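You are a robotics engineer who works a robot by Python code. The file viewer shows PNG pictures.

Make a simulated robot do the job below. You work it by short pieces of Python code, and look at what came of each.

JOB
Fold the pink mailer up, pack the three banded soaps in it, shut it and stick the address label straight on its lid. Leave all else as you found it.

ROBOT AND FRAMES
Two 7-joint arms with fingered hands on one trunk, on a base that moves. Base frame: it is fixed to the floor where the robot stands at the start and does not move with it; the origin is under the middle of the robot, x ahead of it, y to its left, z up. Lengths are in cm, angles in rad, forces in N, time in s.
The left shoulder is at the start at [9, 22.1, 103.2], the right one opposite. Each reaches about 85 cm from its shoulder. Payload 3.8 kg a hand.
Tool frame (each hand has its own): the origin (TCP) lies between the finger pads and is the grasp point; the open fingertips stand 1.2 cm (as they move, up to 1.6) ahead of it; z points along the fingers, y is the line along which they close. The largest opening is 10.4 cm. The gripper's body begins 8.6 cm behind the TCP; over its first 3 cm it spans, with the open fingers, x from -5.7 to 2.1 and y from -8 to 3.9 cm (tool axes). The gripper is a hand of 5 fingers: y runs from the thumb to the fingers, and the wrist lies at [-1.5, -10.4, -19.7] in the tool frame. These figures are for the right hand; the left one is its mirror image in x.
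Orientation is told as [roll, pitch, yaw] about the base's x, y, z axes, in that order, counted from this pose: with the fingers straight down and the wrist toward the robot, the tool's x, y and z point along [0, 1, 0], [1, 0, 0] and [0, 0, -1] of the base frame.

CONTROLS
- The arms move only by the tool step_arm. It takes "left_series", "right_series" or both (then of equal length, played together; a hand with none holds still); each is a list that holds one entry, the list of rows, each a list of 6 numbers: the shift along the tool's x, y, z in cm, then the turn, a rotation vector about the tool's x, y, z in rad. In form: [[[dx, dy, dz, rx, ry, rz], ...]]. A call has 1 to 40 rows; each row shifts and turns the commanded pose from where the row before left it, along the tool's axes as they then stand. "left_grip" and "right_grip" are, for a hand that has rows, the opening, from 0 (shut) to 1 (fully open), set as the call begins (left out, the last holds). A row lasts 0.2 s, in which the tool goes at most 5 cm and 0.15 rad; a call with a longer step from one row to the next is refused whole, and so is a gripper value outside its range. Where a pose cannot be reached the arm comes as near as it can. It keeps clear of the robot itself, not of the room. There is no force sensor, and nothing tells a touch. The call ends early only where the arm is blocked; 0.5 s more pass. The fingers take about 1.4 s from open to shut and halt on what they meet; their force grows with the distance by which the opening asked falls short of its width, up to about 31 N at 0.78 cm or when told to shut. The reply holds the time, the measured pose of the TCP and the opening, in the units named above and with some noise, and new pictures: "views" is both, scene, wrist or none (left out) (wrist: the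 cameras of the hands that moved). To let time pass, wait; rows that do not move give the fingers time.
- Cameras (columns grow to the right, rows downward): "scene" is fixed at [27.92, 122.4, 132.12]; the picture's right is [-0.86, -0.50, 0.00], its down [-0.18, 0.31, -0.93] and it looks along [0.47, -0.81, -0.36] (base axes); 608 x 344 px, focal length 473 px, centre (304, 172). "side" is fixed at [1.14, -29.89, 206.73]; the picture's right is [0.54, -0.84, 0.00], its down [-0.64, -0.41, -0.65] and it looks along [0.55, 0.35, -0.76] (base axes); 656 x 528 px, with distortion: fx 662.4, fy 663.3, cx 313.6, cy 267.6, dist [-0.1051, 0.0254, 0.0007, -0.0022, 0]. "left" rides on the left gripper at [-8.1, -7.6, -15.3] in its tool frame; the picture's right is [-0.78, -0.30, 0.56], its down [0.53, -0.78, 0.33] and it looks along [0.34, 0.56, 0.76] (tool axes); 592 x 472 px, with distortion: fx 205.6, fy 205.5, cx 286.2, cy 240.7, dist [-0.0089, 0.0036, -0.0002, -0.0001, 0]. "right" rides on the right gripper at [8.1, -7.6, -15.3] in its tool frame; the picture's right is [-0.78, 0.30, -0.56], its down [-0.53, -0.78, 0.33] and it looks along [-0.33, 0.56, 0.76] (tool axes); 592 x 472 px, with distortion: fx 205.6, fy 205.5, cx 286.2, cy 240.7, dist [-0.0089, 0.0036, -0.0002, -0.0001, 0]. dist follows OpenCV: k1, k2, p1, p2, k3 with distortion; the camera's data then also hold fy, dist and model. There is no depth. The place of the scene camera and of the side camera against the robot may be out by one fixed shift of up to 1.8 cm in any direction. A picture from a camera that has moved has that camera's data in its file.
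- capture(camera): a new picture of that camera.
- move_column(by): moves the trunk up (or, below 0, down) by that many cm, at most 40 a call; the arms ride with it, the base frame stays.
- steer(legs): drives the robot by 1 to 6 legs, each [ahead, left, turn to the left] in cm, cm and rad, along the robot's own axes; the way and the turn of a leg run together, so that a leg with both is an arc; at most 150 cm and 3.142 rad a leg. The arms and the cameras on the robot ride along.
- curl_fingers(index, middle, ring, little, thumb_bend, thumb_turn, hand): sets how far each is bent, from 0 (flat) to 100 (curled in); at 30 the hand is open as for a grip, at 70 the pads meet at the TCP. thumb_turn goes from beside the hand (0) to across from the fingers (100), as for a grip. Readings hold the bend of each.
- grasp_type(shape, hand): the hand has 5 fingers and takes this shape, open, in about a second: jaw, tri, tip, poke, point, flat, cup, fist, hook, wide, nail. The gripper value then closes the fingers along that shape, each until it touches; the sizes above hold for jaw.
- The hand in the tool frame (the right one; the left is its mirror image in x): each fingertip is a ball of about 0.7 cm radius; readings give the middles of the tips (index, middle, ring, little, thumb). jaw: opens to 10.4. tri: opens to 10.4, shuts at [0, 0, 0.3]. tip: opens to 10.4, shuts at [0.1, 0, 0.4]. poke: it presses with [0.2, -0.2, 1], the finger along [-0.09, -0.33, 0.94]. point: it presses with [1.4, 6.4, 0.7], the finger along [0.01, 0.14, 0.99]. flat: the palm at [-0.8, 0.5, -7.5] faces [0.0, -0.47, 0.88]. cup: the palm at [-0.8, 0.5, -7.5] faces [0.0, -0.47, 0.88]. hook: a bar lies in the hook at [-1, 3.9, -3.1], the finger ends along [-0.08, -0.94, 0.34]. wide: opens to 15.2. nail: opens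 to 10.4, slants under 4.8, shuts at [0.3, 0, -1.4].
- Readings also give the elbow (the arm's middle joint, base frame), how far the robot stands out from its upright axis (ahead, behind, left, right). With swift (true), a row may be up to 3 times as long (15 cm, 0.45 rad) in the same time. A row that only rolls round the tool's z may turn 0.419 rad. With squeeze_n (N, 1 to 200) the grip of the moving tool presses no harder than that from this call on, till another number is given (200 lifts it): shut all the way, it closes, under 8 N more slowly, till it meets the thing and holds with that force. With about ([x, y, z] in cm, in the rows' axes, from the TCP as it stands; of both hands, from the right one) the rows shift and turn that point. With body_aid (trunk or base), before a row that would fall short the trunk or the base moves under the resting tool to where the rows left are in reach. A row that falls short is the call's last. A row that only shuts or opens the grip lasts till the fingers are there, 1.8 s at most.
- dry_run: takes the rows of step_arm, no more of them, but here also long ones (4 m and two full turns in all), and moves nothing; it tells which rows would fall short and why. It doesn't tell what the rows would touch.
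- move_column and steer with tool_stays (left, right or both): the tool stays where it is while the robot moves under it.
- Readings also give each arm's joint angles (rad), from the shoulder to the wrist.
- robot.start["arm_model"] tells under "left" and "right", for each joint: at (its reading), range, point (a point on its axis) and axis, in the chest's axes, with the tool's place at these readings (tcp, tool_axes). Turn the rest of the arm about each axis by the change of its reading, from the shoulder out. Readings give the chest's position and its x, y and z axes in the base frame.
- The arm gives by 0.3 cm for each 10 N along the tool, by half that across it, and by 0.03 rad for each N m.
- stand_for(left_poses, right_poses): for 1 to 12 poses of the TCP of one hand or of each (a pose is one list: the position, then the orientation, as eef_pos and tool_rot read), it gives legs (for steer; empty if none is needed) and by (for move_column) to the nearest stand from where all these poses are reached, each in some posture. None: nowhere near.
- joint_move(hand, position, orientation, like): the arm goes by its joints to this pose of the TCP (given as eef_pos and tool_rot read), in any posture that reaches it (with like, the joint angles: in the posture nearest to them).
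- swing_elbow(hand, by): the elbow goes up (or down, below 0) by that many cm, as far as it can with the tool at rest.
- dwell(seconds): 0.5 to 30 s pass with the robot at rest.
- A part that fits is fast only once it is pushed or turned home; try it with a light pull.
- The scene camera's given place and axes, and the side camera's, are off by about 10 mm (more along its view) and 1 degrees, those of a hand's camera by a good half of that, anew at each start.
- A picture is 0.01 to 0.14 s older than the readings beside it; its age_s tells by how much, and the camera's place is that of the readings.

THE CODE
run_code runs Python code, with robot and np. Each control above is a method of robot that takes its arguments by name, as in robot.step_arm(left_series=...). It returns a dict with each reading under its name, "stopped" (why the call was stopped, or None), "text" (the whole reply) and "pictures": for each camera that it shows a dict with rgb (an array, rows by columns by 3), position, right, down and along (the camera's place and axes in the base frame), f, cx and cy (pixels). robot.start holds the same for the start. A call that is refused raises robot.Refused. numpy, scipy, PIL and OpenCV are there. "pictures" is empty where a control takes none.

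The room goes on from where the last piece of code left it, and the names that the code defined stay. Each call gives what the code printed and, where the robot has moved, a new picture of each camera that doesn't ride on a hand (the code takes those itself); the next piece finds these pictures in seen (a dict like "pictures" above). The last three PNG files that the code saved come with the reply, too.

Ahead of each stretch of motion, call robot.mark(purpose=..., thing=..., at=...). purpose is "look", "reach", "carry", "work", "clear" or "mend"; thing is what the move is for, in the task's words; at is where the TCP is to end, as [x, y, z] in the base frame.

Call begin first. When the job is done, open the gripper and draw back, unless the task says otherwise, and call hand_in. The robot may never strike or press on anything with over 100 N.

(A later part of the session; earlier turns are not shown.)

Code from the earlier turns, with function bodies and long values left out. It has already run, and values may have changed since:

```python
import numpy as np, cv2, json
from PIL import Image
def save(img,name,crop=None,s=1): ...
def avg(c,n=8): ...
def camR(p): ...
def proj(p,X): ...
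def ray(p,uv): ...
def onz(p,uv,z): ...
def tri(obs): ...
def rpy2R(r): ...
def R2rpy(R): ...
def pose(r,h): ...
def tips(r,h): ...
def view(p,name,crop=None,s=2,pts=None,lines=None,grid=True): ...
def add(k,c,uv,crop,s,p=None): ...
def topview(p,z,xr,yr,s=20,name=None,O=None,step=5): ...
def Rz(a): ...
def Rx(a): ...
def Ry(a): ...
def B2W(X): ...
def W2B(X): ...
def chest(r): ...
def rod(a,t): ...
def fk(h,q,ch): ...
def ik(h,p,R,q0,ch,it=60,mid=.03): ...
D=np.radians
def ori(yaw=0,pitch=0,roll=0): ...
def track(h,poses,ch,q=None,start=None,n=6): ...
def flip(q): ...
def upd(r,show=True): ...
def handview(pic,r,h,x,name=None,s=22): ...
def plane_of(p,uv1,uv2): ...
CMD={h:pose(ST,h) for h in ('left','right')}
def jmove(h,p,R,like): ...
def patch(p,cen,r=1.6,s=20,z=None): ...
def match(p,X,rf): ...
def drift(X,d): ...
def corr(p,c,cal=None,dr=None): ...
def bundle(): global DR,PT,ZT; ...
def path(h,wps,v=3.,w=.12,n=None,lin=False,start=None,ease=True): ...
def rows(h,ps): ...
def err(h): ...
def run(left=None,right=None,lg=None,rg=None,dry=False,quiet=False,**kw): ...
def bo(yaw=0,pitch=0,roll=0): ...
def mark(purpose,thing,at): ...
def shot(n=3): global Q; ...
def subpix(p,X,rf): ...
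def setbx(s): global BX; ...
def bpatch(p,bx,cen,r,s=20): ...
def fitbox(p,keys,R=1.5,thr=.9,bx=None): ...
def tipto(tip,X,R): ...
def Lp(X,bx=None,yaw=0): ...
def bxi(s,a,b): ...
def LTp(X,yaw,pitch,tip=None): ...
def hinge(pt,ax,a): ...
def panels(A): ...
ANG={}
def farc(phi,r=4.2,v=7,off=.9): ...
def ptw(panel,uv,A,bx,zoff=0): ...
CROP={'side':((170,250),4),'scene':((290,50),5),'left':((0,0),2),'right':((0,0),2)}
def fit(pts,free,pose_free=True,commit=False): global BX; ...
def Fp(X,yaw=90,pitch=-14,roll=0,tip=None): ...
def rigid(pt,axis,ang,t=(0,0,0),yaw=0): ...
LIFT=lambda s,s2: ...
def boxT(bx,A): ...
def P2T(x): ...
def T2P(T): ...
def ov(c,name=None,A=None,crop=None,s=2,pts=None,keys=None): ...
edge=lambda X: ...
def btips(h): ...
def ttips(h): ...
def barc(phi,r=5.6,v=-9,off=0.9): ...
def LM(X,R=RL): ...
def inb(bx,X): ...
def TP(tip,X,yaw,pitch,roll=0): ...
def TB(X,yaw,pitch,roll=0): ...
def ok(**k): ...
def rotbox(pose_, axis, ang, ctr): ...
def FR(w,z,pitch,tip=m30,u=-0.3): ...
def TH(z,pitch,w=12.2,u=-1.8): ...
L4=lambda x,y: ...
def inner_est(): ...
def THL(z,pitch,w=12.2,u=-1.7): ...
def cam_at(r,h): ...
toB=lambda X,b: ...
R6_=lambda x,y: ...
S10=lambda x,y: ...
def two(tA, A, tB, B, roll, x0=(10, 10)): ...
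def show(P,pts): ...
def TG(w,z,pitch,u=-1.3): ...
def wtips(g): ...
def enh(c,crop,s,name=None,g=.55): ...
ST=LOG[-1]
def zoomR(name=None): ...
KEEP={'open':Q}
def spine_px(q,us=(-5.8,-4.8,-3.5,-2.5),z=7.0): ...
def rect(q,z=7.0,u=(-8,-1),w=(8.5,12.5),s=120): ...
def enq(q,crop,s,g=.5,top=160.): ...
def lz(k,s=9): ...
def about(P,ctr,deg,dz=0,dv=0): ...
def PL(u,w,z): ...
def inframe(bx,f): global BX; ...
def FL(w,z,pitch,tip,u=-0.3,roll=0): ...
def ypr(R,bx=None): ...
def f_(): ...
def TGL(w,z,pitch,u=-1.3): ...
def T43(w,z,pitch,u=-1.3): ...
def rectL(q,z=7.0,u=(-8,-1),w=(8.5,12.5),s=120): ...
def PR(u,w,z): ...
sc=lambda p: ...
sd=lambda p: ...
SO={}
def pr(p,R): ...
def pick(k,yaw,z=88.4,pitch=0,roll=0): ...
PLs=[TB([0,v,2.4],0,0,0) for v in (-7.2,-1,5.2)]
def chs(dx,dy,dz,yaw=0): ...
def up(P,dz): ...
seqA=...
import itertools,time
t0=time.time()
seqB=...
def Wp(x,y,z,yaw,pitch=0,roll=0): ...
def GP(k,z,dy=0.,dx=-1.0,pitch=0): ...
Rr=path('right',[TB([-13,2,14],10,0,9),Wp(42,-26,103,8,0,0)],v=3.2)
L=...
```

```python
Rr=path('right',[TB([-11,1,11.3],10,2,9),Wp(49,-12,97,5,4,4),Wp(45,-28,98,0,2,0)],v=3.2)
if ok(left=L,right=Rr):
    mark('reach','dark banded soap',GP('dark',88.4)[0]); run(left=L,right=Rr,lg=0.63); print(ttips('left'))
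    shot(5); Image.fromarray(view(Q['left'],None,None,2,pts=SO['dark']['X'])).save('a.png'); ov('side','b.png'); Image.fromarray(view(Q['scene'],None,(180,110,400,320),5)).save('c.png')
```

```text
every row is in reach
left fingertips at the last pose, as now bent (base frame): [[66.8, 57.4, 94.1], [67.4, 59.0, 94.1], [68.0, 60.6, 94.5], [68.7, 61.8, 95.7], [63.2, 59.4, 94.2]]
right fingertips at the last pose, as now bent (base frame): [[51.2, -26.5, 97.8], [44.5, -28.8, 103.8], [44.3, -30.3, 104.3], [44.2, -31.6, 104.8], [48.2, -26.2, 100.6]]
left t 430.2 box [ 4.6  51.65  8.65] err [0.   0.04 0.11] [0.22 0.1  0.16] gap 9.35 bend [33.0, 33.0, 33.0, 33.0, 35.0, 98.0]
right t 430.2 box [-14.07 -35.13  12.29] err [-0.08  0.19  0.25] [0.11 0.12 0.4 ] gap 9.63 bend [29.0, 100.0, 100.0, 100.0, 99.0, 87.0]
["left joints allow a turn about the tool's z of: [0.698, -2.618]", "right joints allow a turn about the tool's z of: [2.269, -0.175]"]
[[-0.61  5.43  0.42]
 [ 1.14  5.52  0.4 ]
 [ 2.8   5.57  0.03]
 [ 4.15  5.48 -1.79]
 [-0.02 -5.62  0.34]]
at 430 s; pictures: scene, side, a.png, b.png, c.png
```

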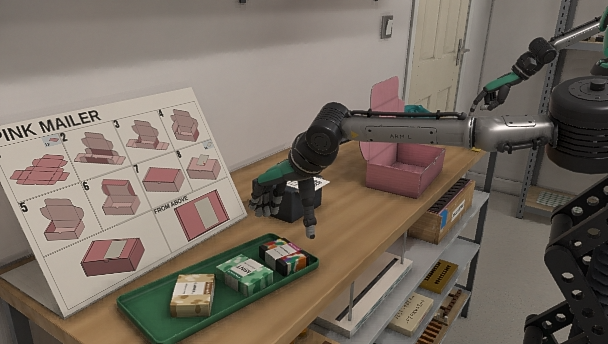

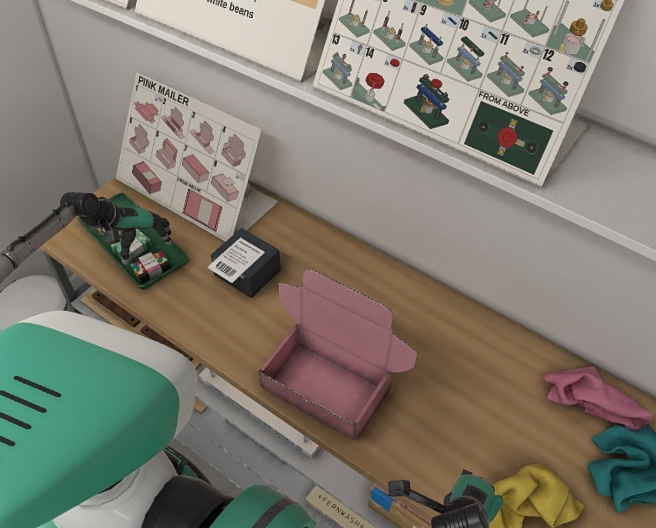

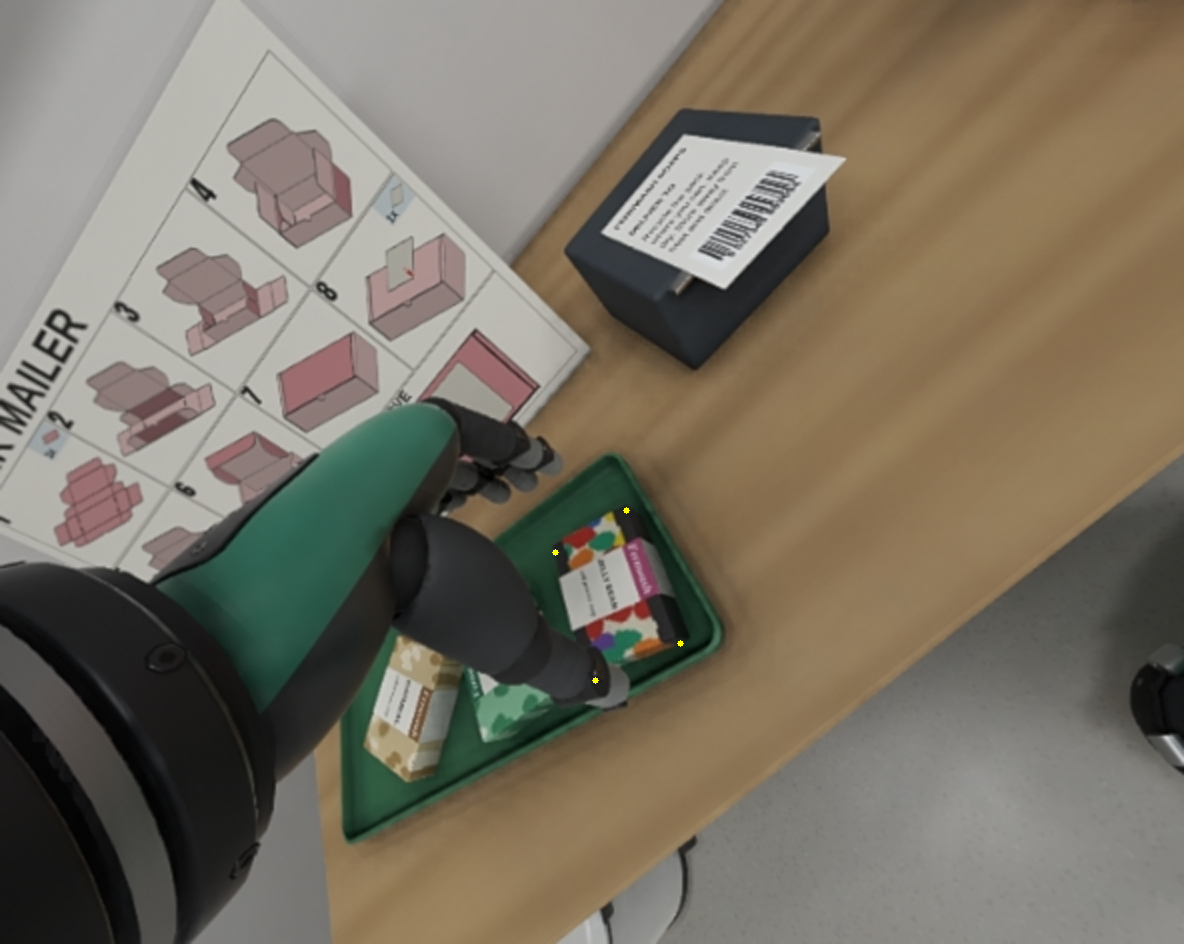

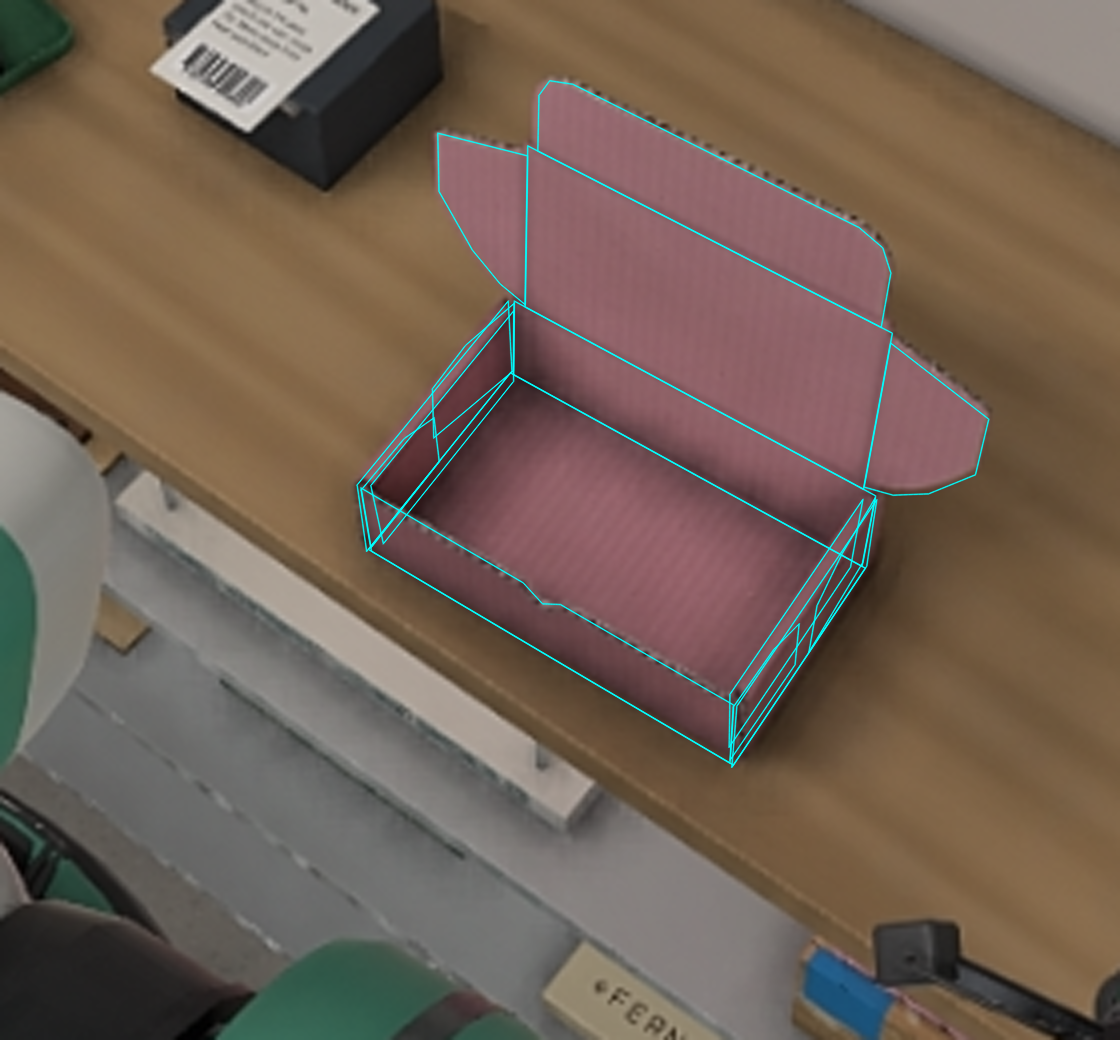

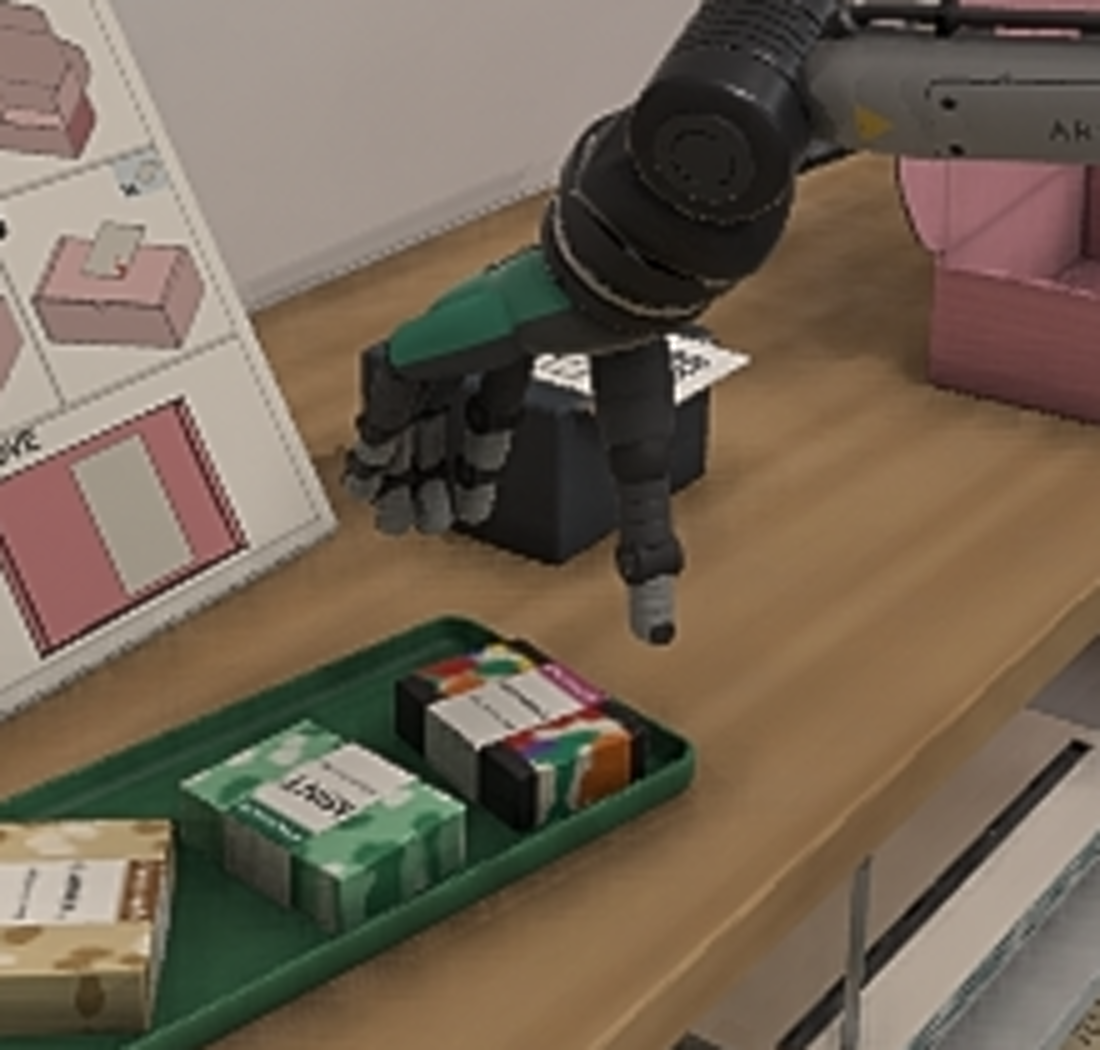

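```python
KEEP['label1']=Q
def top(q,z,xr,yr,s=40,lines=(),pts=(),gain=200.):
    # picture up = +x, picture right = -y
    Xs,Ys=np.meshgrid(np.arange(xr[1],xr[0],-1/s),np.arange(yr[1],yr[0],-1/s),indexing='ij')
    P_=np.stack([Xs,Ys,np.full_like(Xs,z)],-1).reshape(-1,3)
    px=(proj(q,P_)-.5).astype(np.float32).reshape(*Xs.shape,2)
    im=cv2.remap(q['rgb'],px[...,0],px[...,1],cv2.INTER_CUBIC); im=(np.clip(im/gain,0,1)**.7*255).astype(np.uint8)
    f=lambda X:np.stack([(yr[1]-np.array(X)[:,1])*s,(xr[1]-np.array(X)[:,0])*s],1)
    for Ln in lines: cv2.polylines(im,[np.round(f(Ln)*16).astype(np.int32)],True,(0,255,255),1,cv2.LINE_AA,4)
    for p_ in pts: cv2.circle(im,tuple(np.round(f([p_])[0]).astype(int)),int(.7*s),(255,255,0),1)
    return im
def srect(k,Ls=7.9,Ws=5.7):
    a=Rz(D(SO[k]['yaw'])); return [SO[k]['c']+a@[i*Ls/2,j*Ws/2,0] for i,j in ((1,1),(1,-1),(-1,-1),(-1,1))]
ims=[top(Q[c],88.8,(57,79),(53,84),25,[srect(k) for k in('dark','mint','tan')],tips(ST,'left')) for c in('left','scene')]
ims=[top(Q['left'],88.8,(57,79),(53,84),38,[srect(k) for k in('dark','mint','tan')],tips(ST,'left')),top(KEEP['tray']['scene'],88.8,(57,79),(53,84),38,[srect(k) for k in('dark','mint','tan')],tips(ST,'left'))]
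Image.fromarray(ims[0]).save('a.png');Image.fromarray(ims[1]).save('b.png')
Image.fromarray(view(Q['scene'],None,(0,100,250,300),5)).save('c.png')
```

```text
at 430 s; pictures: a.png, b.png, c.png
```

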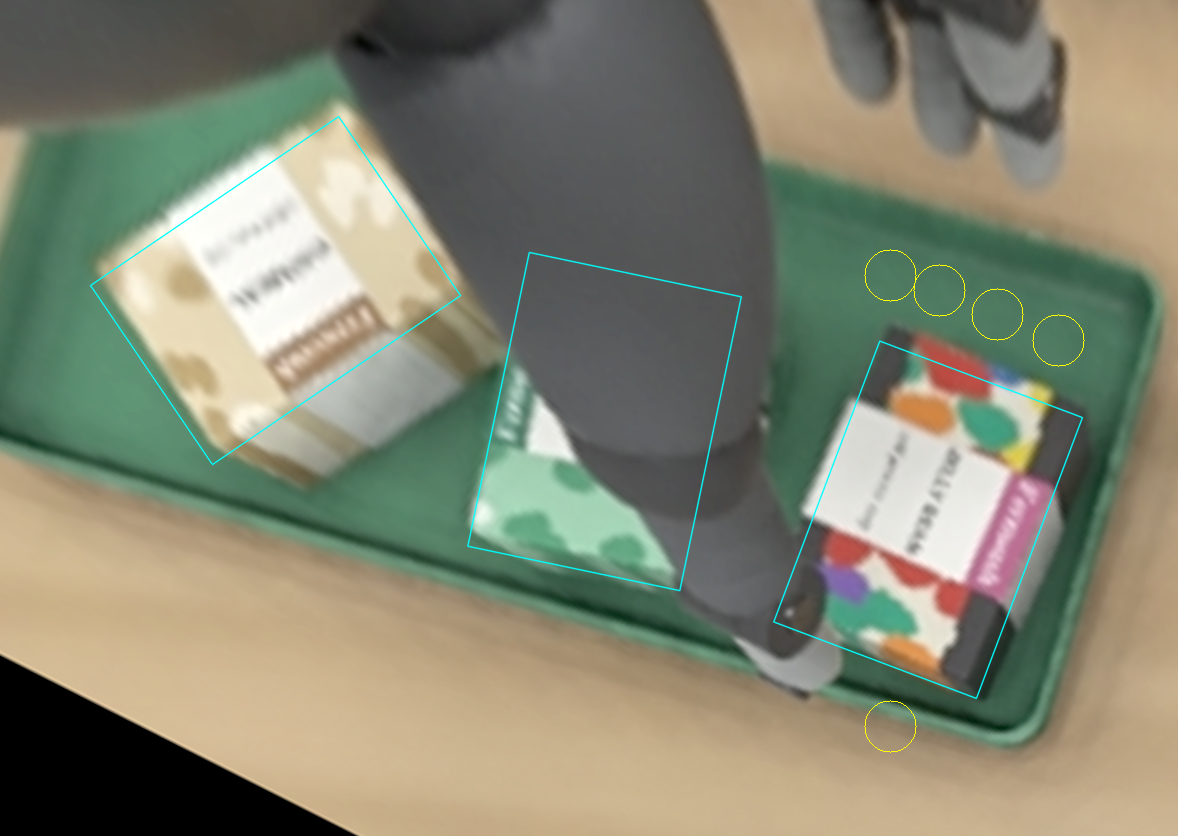

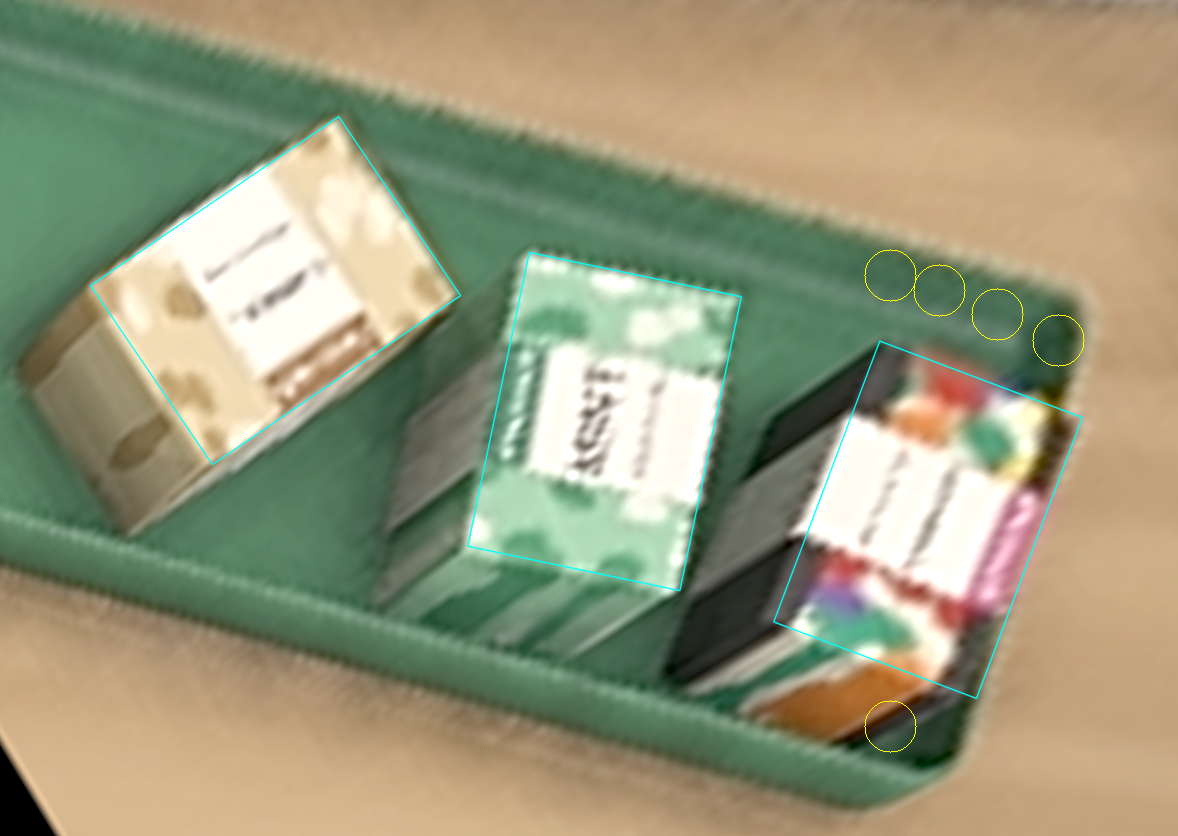

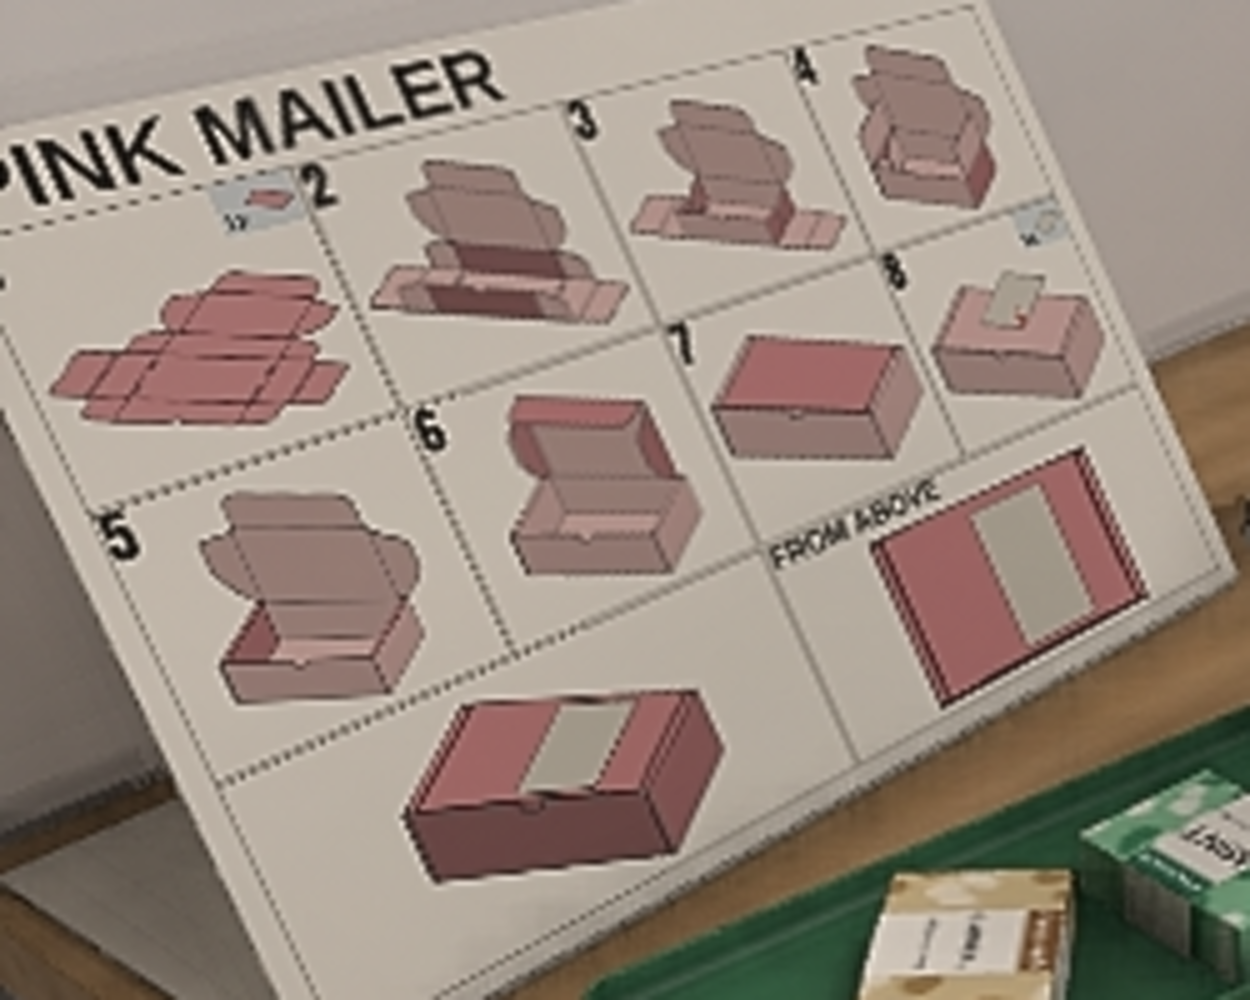

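```python
U=path('left',[GP('dark',90.2,.5),GP('dark',88.65,1.0),GP('dark',88.15,1.4)],v=1.1)
V=path('left',[GP('dark',88.12,.6)],start=U[-1],n=2); V+=[V[-1]]*4
if ok(left=U+V):
    mark('reach','dark banded soap',V[-1][0]); run(left=U); print(tips(ST,'left'))
    run(left=V,lg=0,squeeze_n=15); print(ttips('left'),tips(ST,'left'))
    shot(4); Image.fromarray(view(Q['left'],None,(200,170,400,370),5)).save('a.png'); Image.fromarray(view(Q['scene'],None,(200,150,370,310),6)).save('c.png')
```

```text
every row is in reach
left fingertips at the last pose, as now bent (base frame): [[70.3, 56.0, 87.8], [71.0, 57.6, 87.8], [71.7, 59.2, 88.1], [72.2, 60.6, 90.0], [60.2, 60.5, 87.9]]
left t 432.1 box [ 5.49 51.09  2.42] err [-0.24 -0.12  0.23] [0.28 0.26 0.05] gap 9.36 bend [33.0, 33.0, 33.0, 33.0, 34.0, 98.0]
["left joints allow a turn about the tool's z of: [0.524, -2.443]"]
[[70.92 55.56 87.93]
 [71.62 57.16 87.95]
 [72.25 58.7  88.32]
 [72.65 59.98 90.15]
 [60.79 60.18 88.25]]
left t 433.8 box [ 4.99 51.55  2.52] err [0.02 0.07 0.36] [0.38 0.35 0.22] gap 7.75 bend [46.0, 45.0, 46.0, 49.0, 35.0, 98.0]
["left joints allow a turn about the tool's z of: [0.524, -2.443]"]
[[-0.53  3.71  0.37]
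 [ 1.16  3.88  0.32]
 [ 2.75  3.93  0.1 ]
 [ 4.18  3.72 -1.22]
 [ 0.01 -5.51  0.32]] [[68.85 56.72 88.08]
 [69.6  58.24 88.13]
 [70.2  59.71 88.36]
 [70.51 61.12 89.69]
 [60.4  60.45 88.2 ]]
at 434 s; pictures: scene, side, a.png, c.png
```

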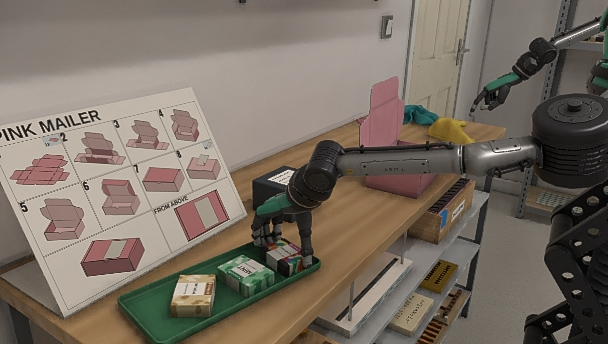

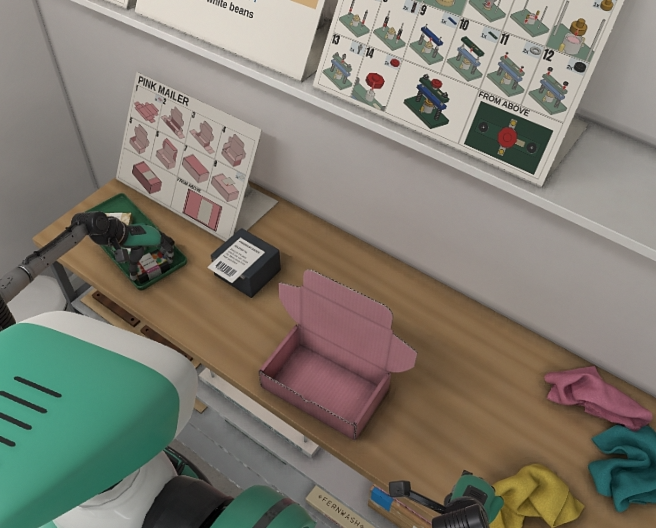

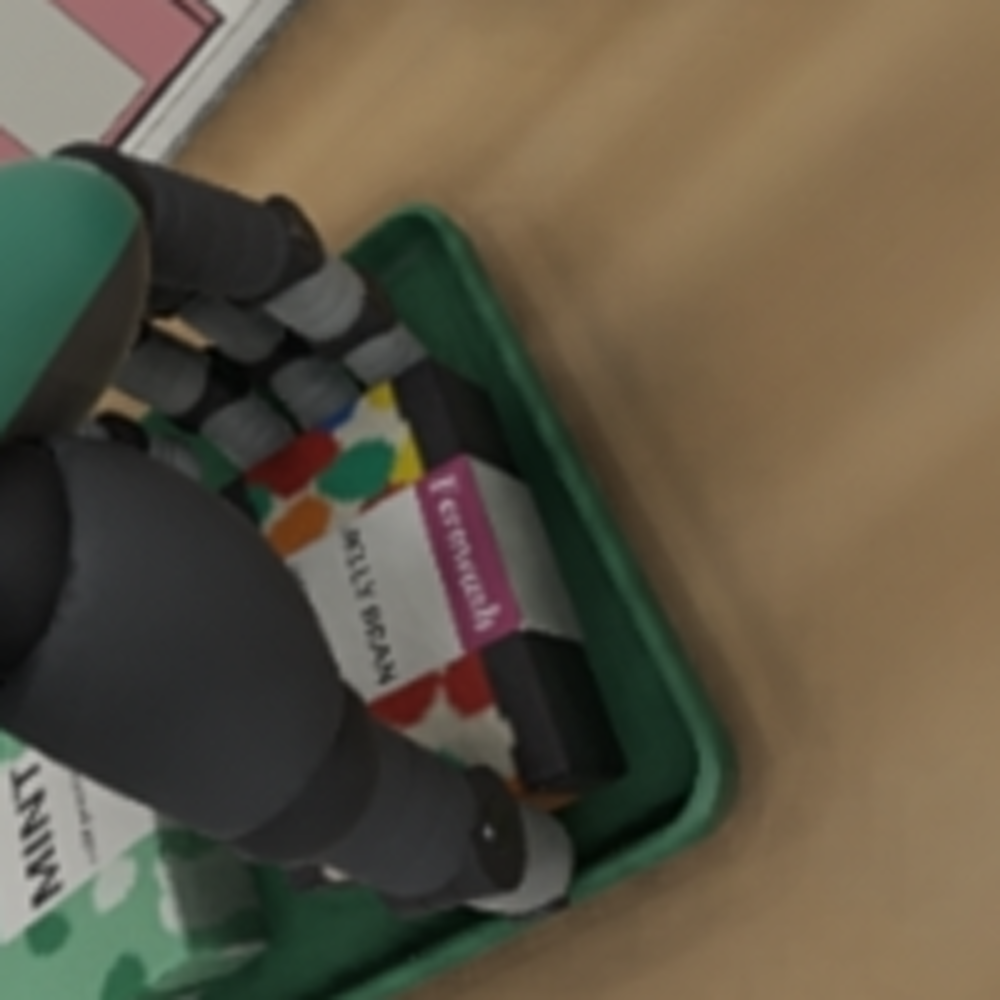

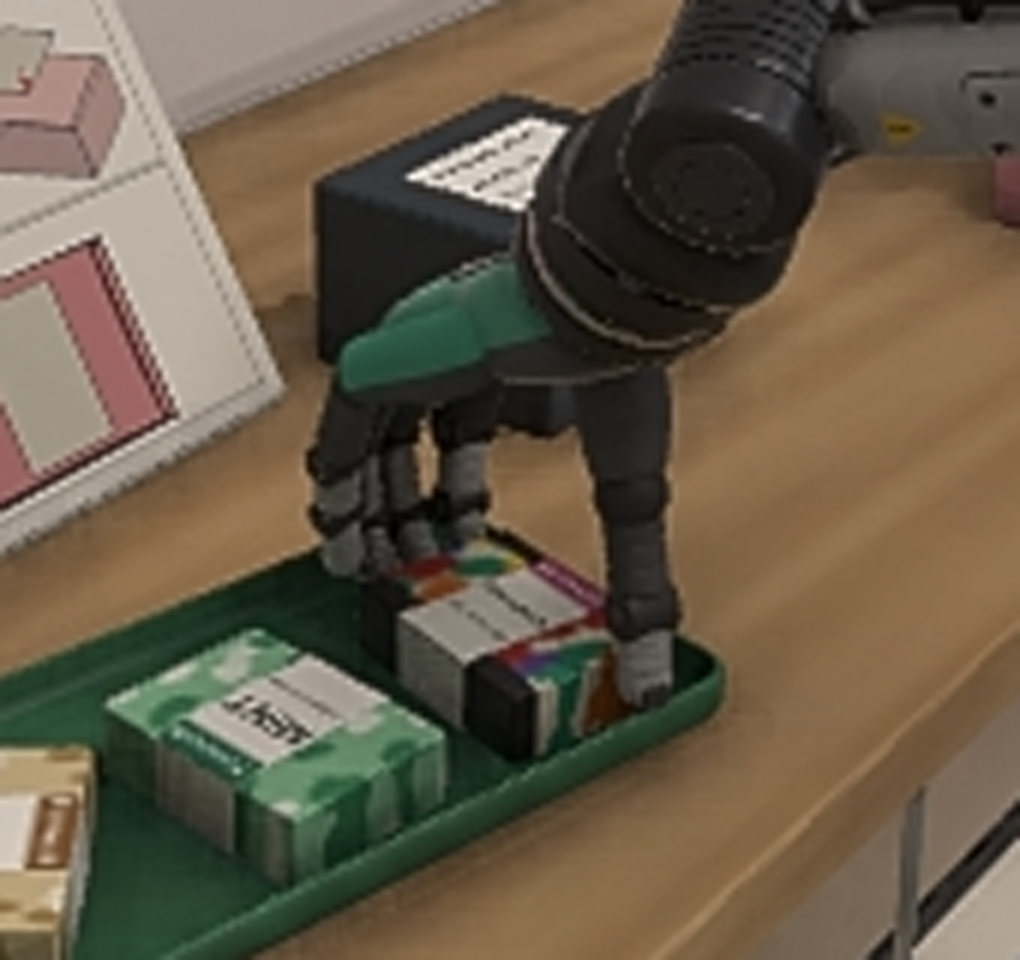

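```python
p,R=CMD['left']; U=path('left',[(p+[0,0,2],R),(p+[-.8,-1.2,6.0],R)],v=1.6)
mark('carry','dark banded soap',B2W([0,-7.7,2.4])); run(left=U); print(ttips('left'),tips(ST,'left'))
shot(4); Image.fromarray(view(Q['left'],None,(200,170,400,370),5)).save('a.png'); Image.fromarray(view(Q['scene'],None,(200,130,370,310),6)).save('c.png')
```

```text
left t 435.2 box [ 4.22 50.33  8.14] err [ 0.03  0.07 -0.02] [ 0.18 -0.01  0.1 ] gap 7.64 bend [46.0, 45.0, 45.0, 50.0, 36.0, 99.0]
["left joints allow a turn about the tool's z of: [0.873, -2.793]"]
[[-0.53  3.71  0.37]
 [ 1.16  3.88  0.32]
 [ 2.83  3.89  0.13]
 [ 4.13  3.52 -1.17]
 [-0.05 -5.18  0.29]] [[68.06 55.51 93.72]
 [68.81 57.03 93.78]
 [69.41 58.59 93.97]
 [69.52 59.94 95.28]
 [59.9  59.08 93.82]]
at 435 s; pictures: scene, side, a.png, c.png
```

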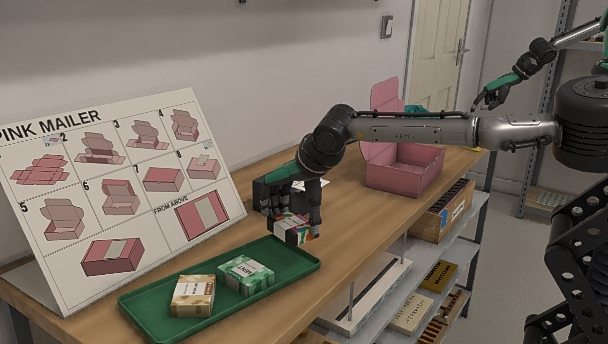

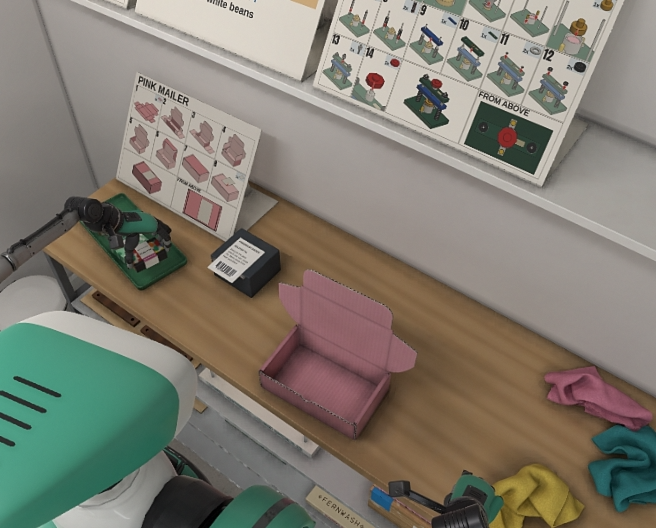

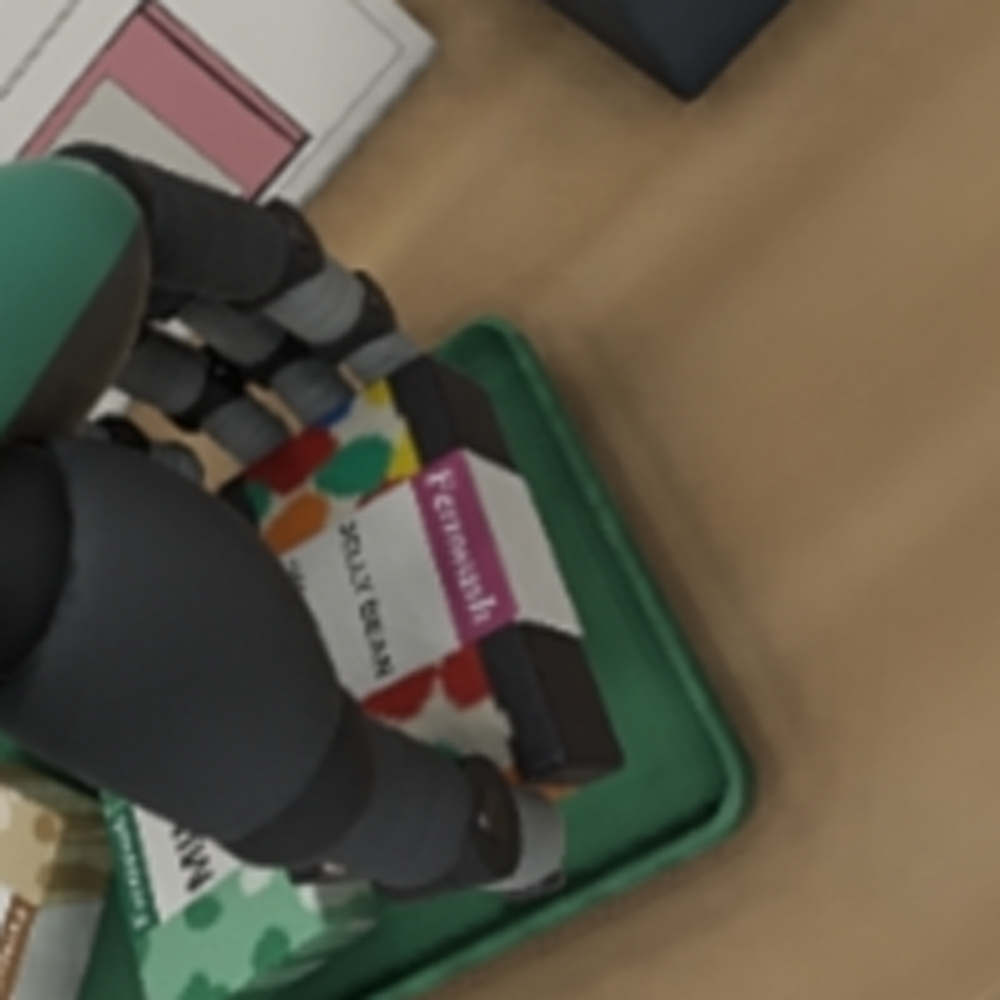

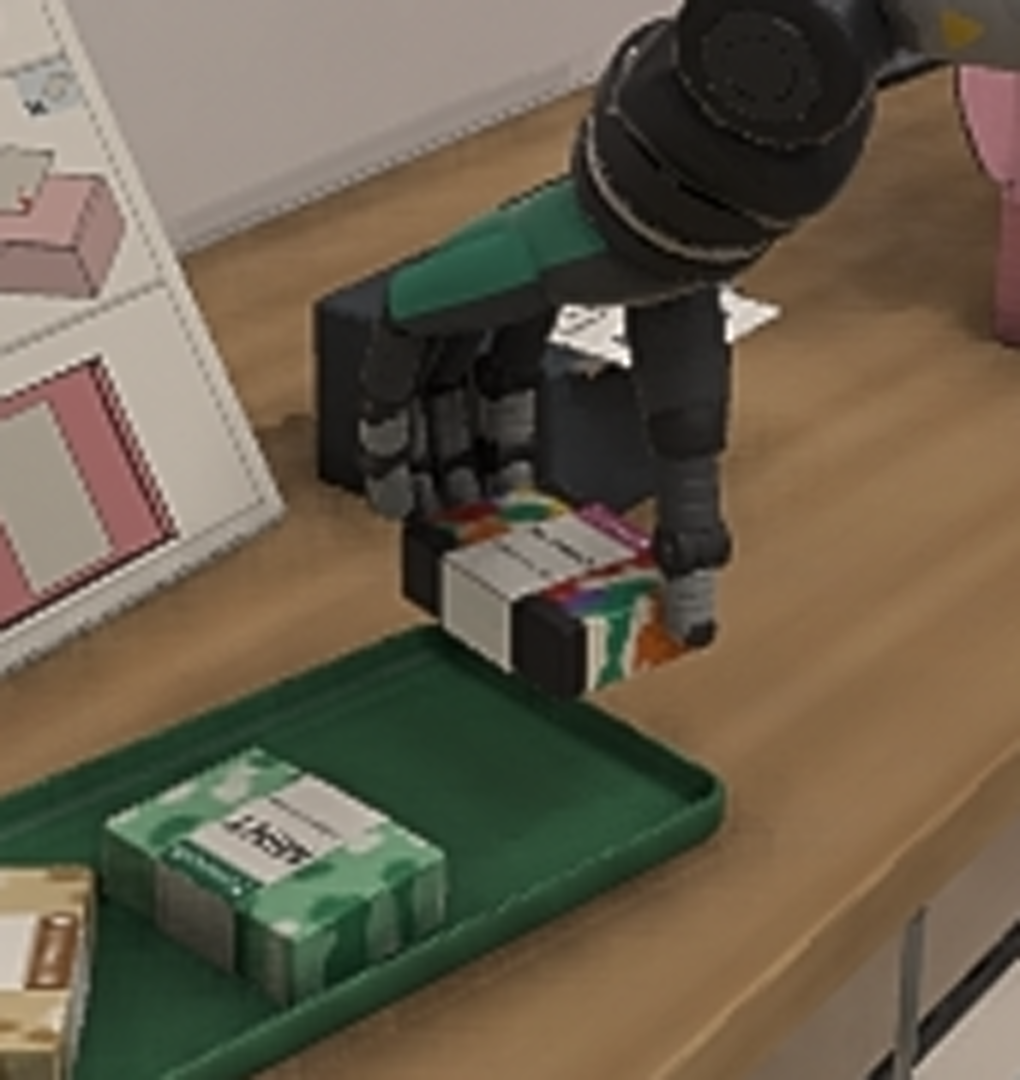

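```python
shot(8)
Image.fromarray(view(Q['side'],None,(250,260,425,445),6)).save('a.png')
Image.fromarray(view(Q['scene'],None,(350,65,460,205),8)).save('b.png')
p,R=pose(ST,'left'); SO['h']=dict(c=p+R@[1.1,-.68,-.35],yaw=SO['dark']['yaw'])
Image.fromarray(top(Q['left'],SO['h']['c'][2],(57,72),(50,66),60,[srect('h')],tips(ST,'left'))).save('c.png')
```

```text
at 435 s; pictures: a.png, b.png, c.png
```

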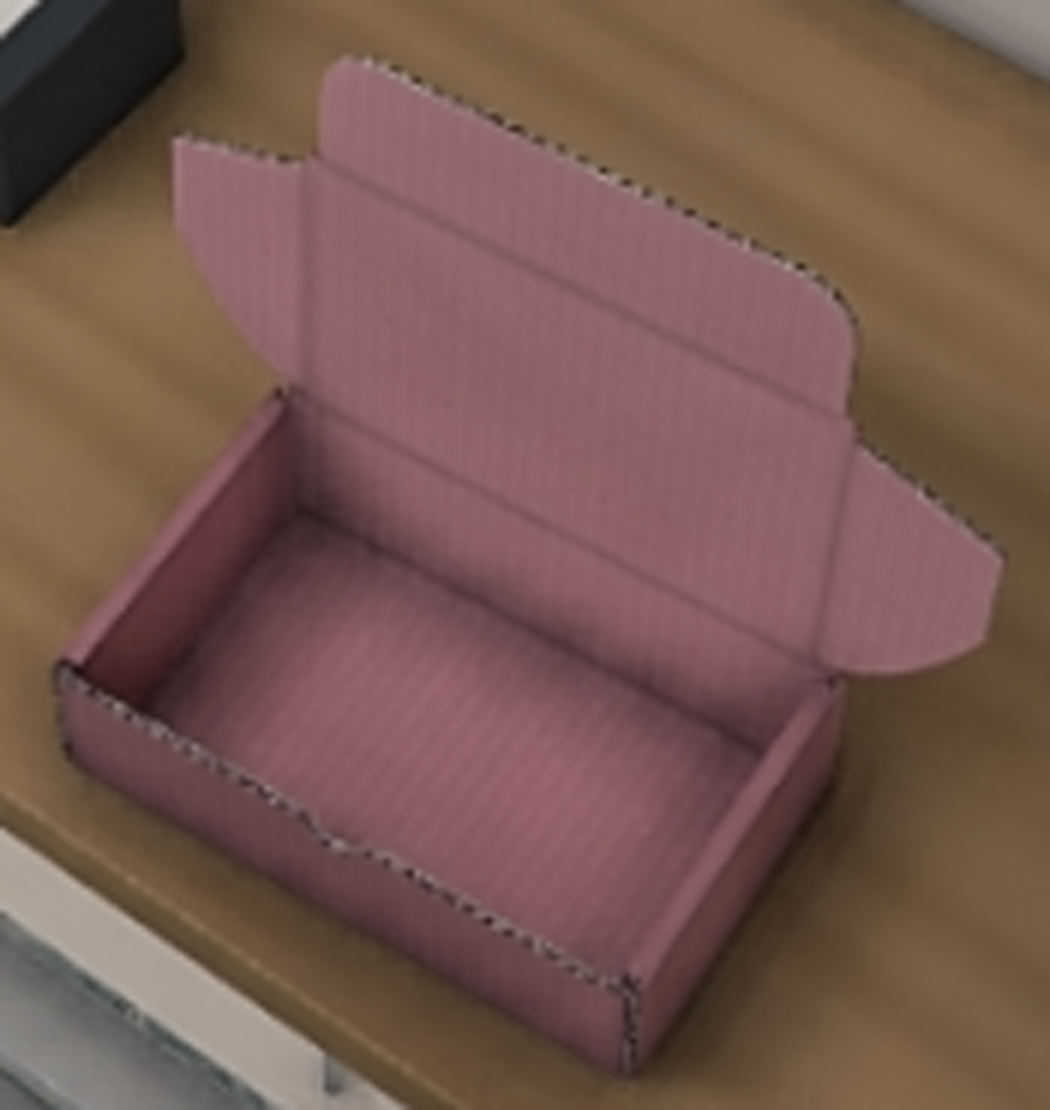

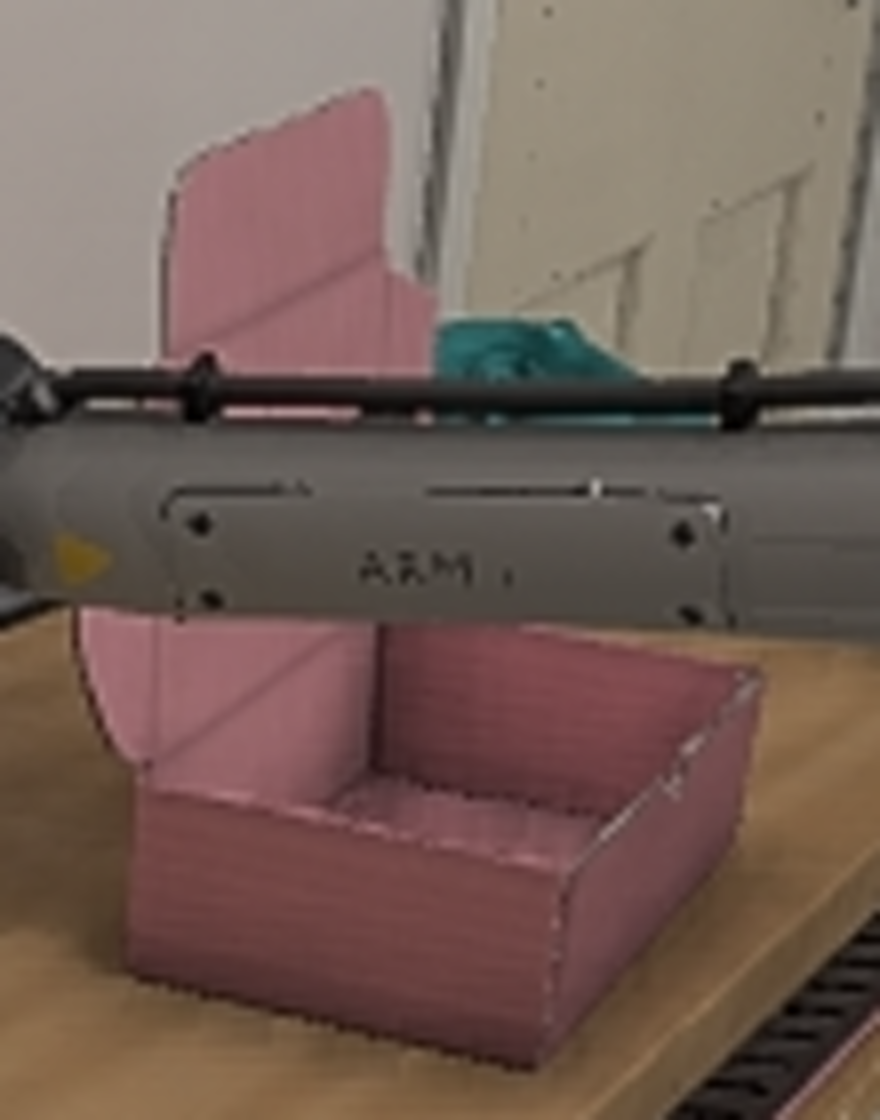

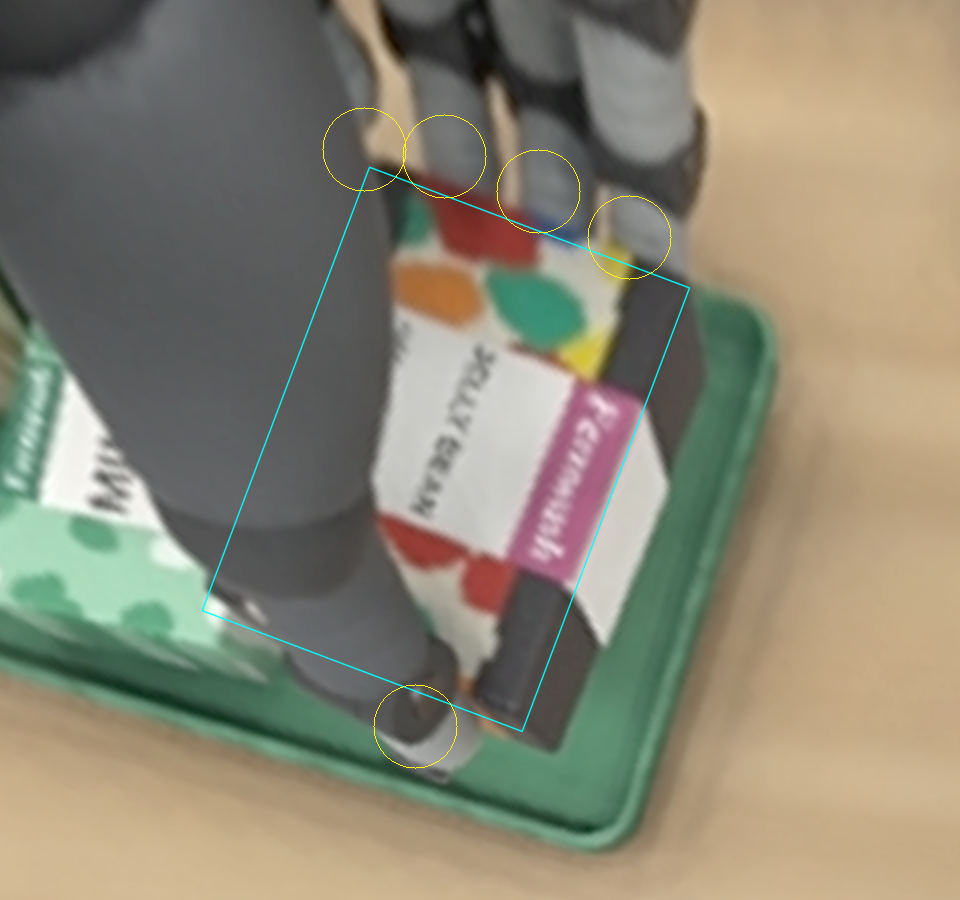

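```python
def fit2(obs,free,commit=True,Qx=None,pose_free=True):
    # obs: (cam,panel,uv,raw pixel)
    global Q
    fit([(c,pn,uv,(np.array(px)-CROP[c][0])*CROP[c][1]) for c,pn,uv,px in obs],free,commit=commit,pose_free=pose_free)
s_=lambda p:np.array(p)/6+[250,260]; c_=lambda p:np.array(p)/8+[350,65]
obs=[('side','dL',(23.4,15.8),s_((176,138))),('side','dR',(23.4,-15.8),s_((1003,558))),('side','f',(-13.1,11),s_((62,672))),('side','f',(-13.1,-11),s_((625,992))),('side','floor',(-6.75,-11.3),s_((628,1075))),('side','floor',(-6.75,11.3),s_((72,763))),('side','floor',(6.45,10.45),s_((303,510))),('side','b',(13.1,-10.3),s_((820,665))),('side','b',(13.1,10.3),s_((300,398))),('side','lid',(25.95,-10.1),s_((848,417))),('side','lid',(25.95,10.1),s_((318,155))),
('scene','floor',(-6.75,11.35),c_((538,1065))),('scene','floor',(6.75,11.35),c_((128,970))),('scene','oL',(-6.75,17.85),c_((560,878))),('scene','f',(-13.1,-11),c_((757,677))),('scene','lid',(25.95,-10.1),c_((385,250)))]
ANG['lid']=.5
fit2(obs,['f','b','lid'])
def SP(v,z,u=0.25,off=1.1,yaw=1.2): return TB([u,v-off,z],yaw,0,0)
U=path('left',[Wp(60.5,44,98,-14),TB([-2,17,12.3],-3,0,0),SP(-3.5,11.6,-1.0),SP(-6.7,9.6,-.1)],v=3.6)
V=path('left',[SP(-6.7,2.45)],start=U[-1],v=1.5)
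print(len(U),ok(left=U+V))
```

```text
[59.94  7.08 85.96] -0.35 {'f': np.float64(87.5), 'b': np.float64(87.8), 'lid': np.float64(-1.8)} res mm [0.9 0.6 0.2 0.4 2.4 0.3 1.5 1.4 1.7 3.1 1.1 1.9 2.1 4.2 2.  1.8]
every row is in reach
left fingertips at the last pose, as now bent (base frame): [[64.0, -1.2, 88.0], [64.0, 0.5, 88.0], [64.0, 2.2, 88.3], [63.6, 3.6, 89.6], [55.0, -0.7, 88.1]]
18 True
at 435 s; pictures: scene, side
```

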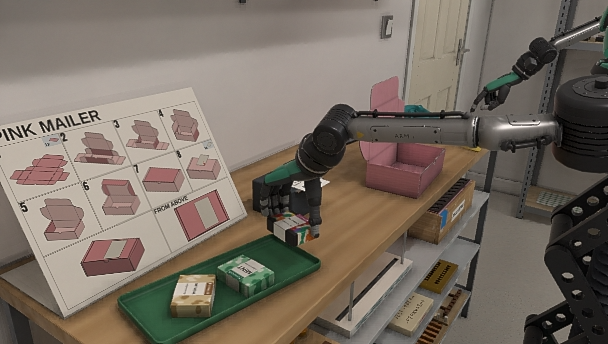

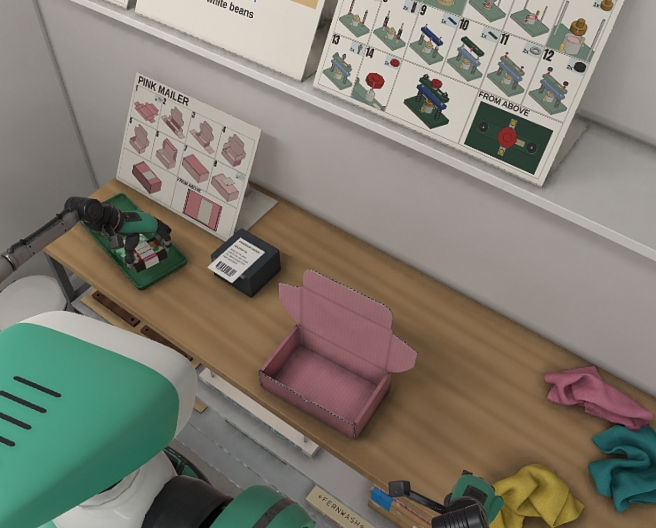

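```python
mark('carry','dark banded soap',V[-1][0]); run(left=U); print(ttips('left'),btips('left'))
shot(4); ov('left','a.png',keys=['floor','f','b','iR','iL']); Image.fromarray(view(Q['scene'],None,(340,50,480,205),7)).save('b.png'); ov('right','c.png',keys=['floor'])
```

```text
left t 439.3 box [-0.2  -7.83  9.69] err [-0.1  -0.03  0.09] [ 0.   -0.11 -0.11] gap 7.59 bend [46.0, 46.0, 46.0, 50.0, 36.0, 99.0]
["left joints allow a turn about the tool's z of: [2.443, -1.047]"]
[[-0.53  3.71  0.37]
 [ 1.16  3.88  0.32]
 [ 2.83  3.89  0.13]
 [ 4.13  3.52 -1.17]
 [ 0.15 -5.21  0.3 ]] [[ 3.52 -8.29  9.33]
 [ 3.66 -6.6   9.38]
 [ 3.64 -4.93  9.57]
 [ 3.24 -3.63 10.87]
 [-5.41 -7.78  9.38]]
at 439 s; pictures: scene, side, a.png, b.png, c.png
```

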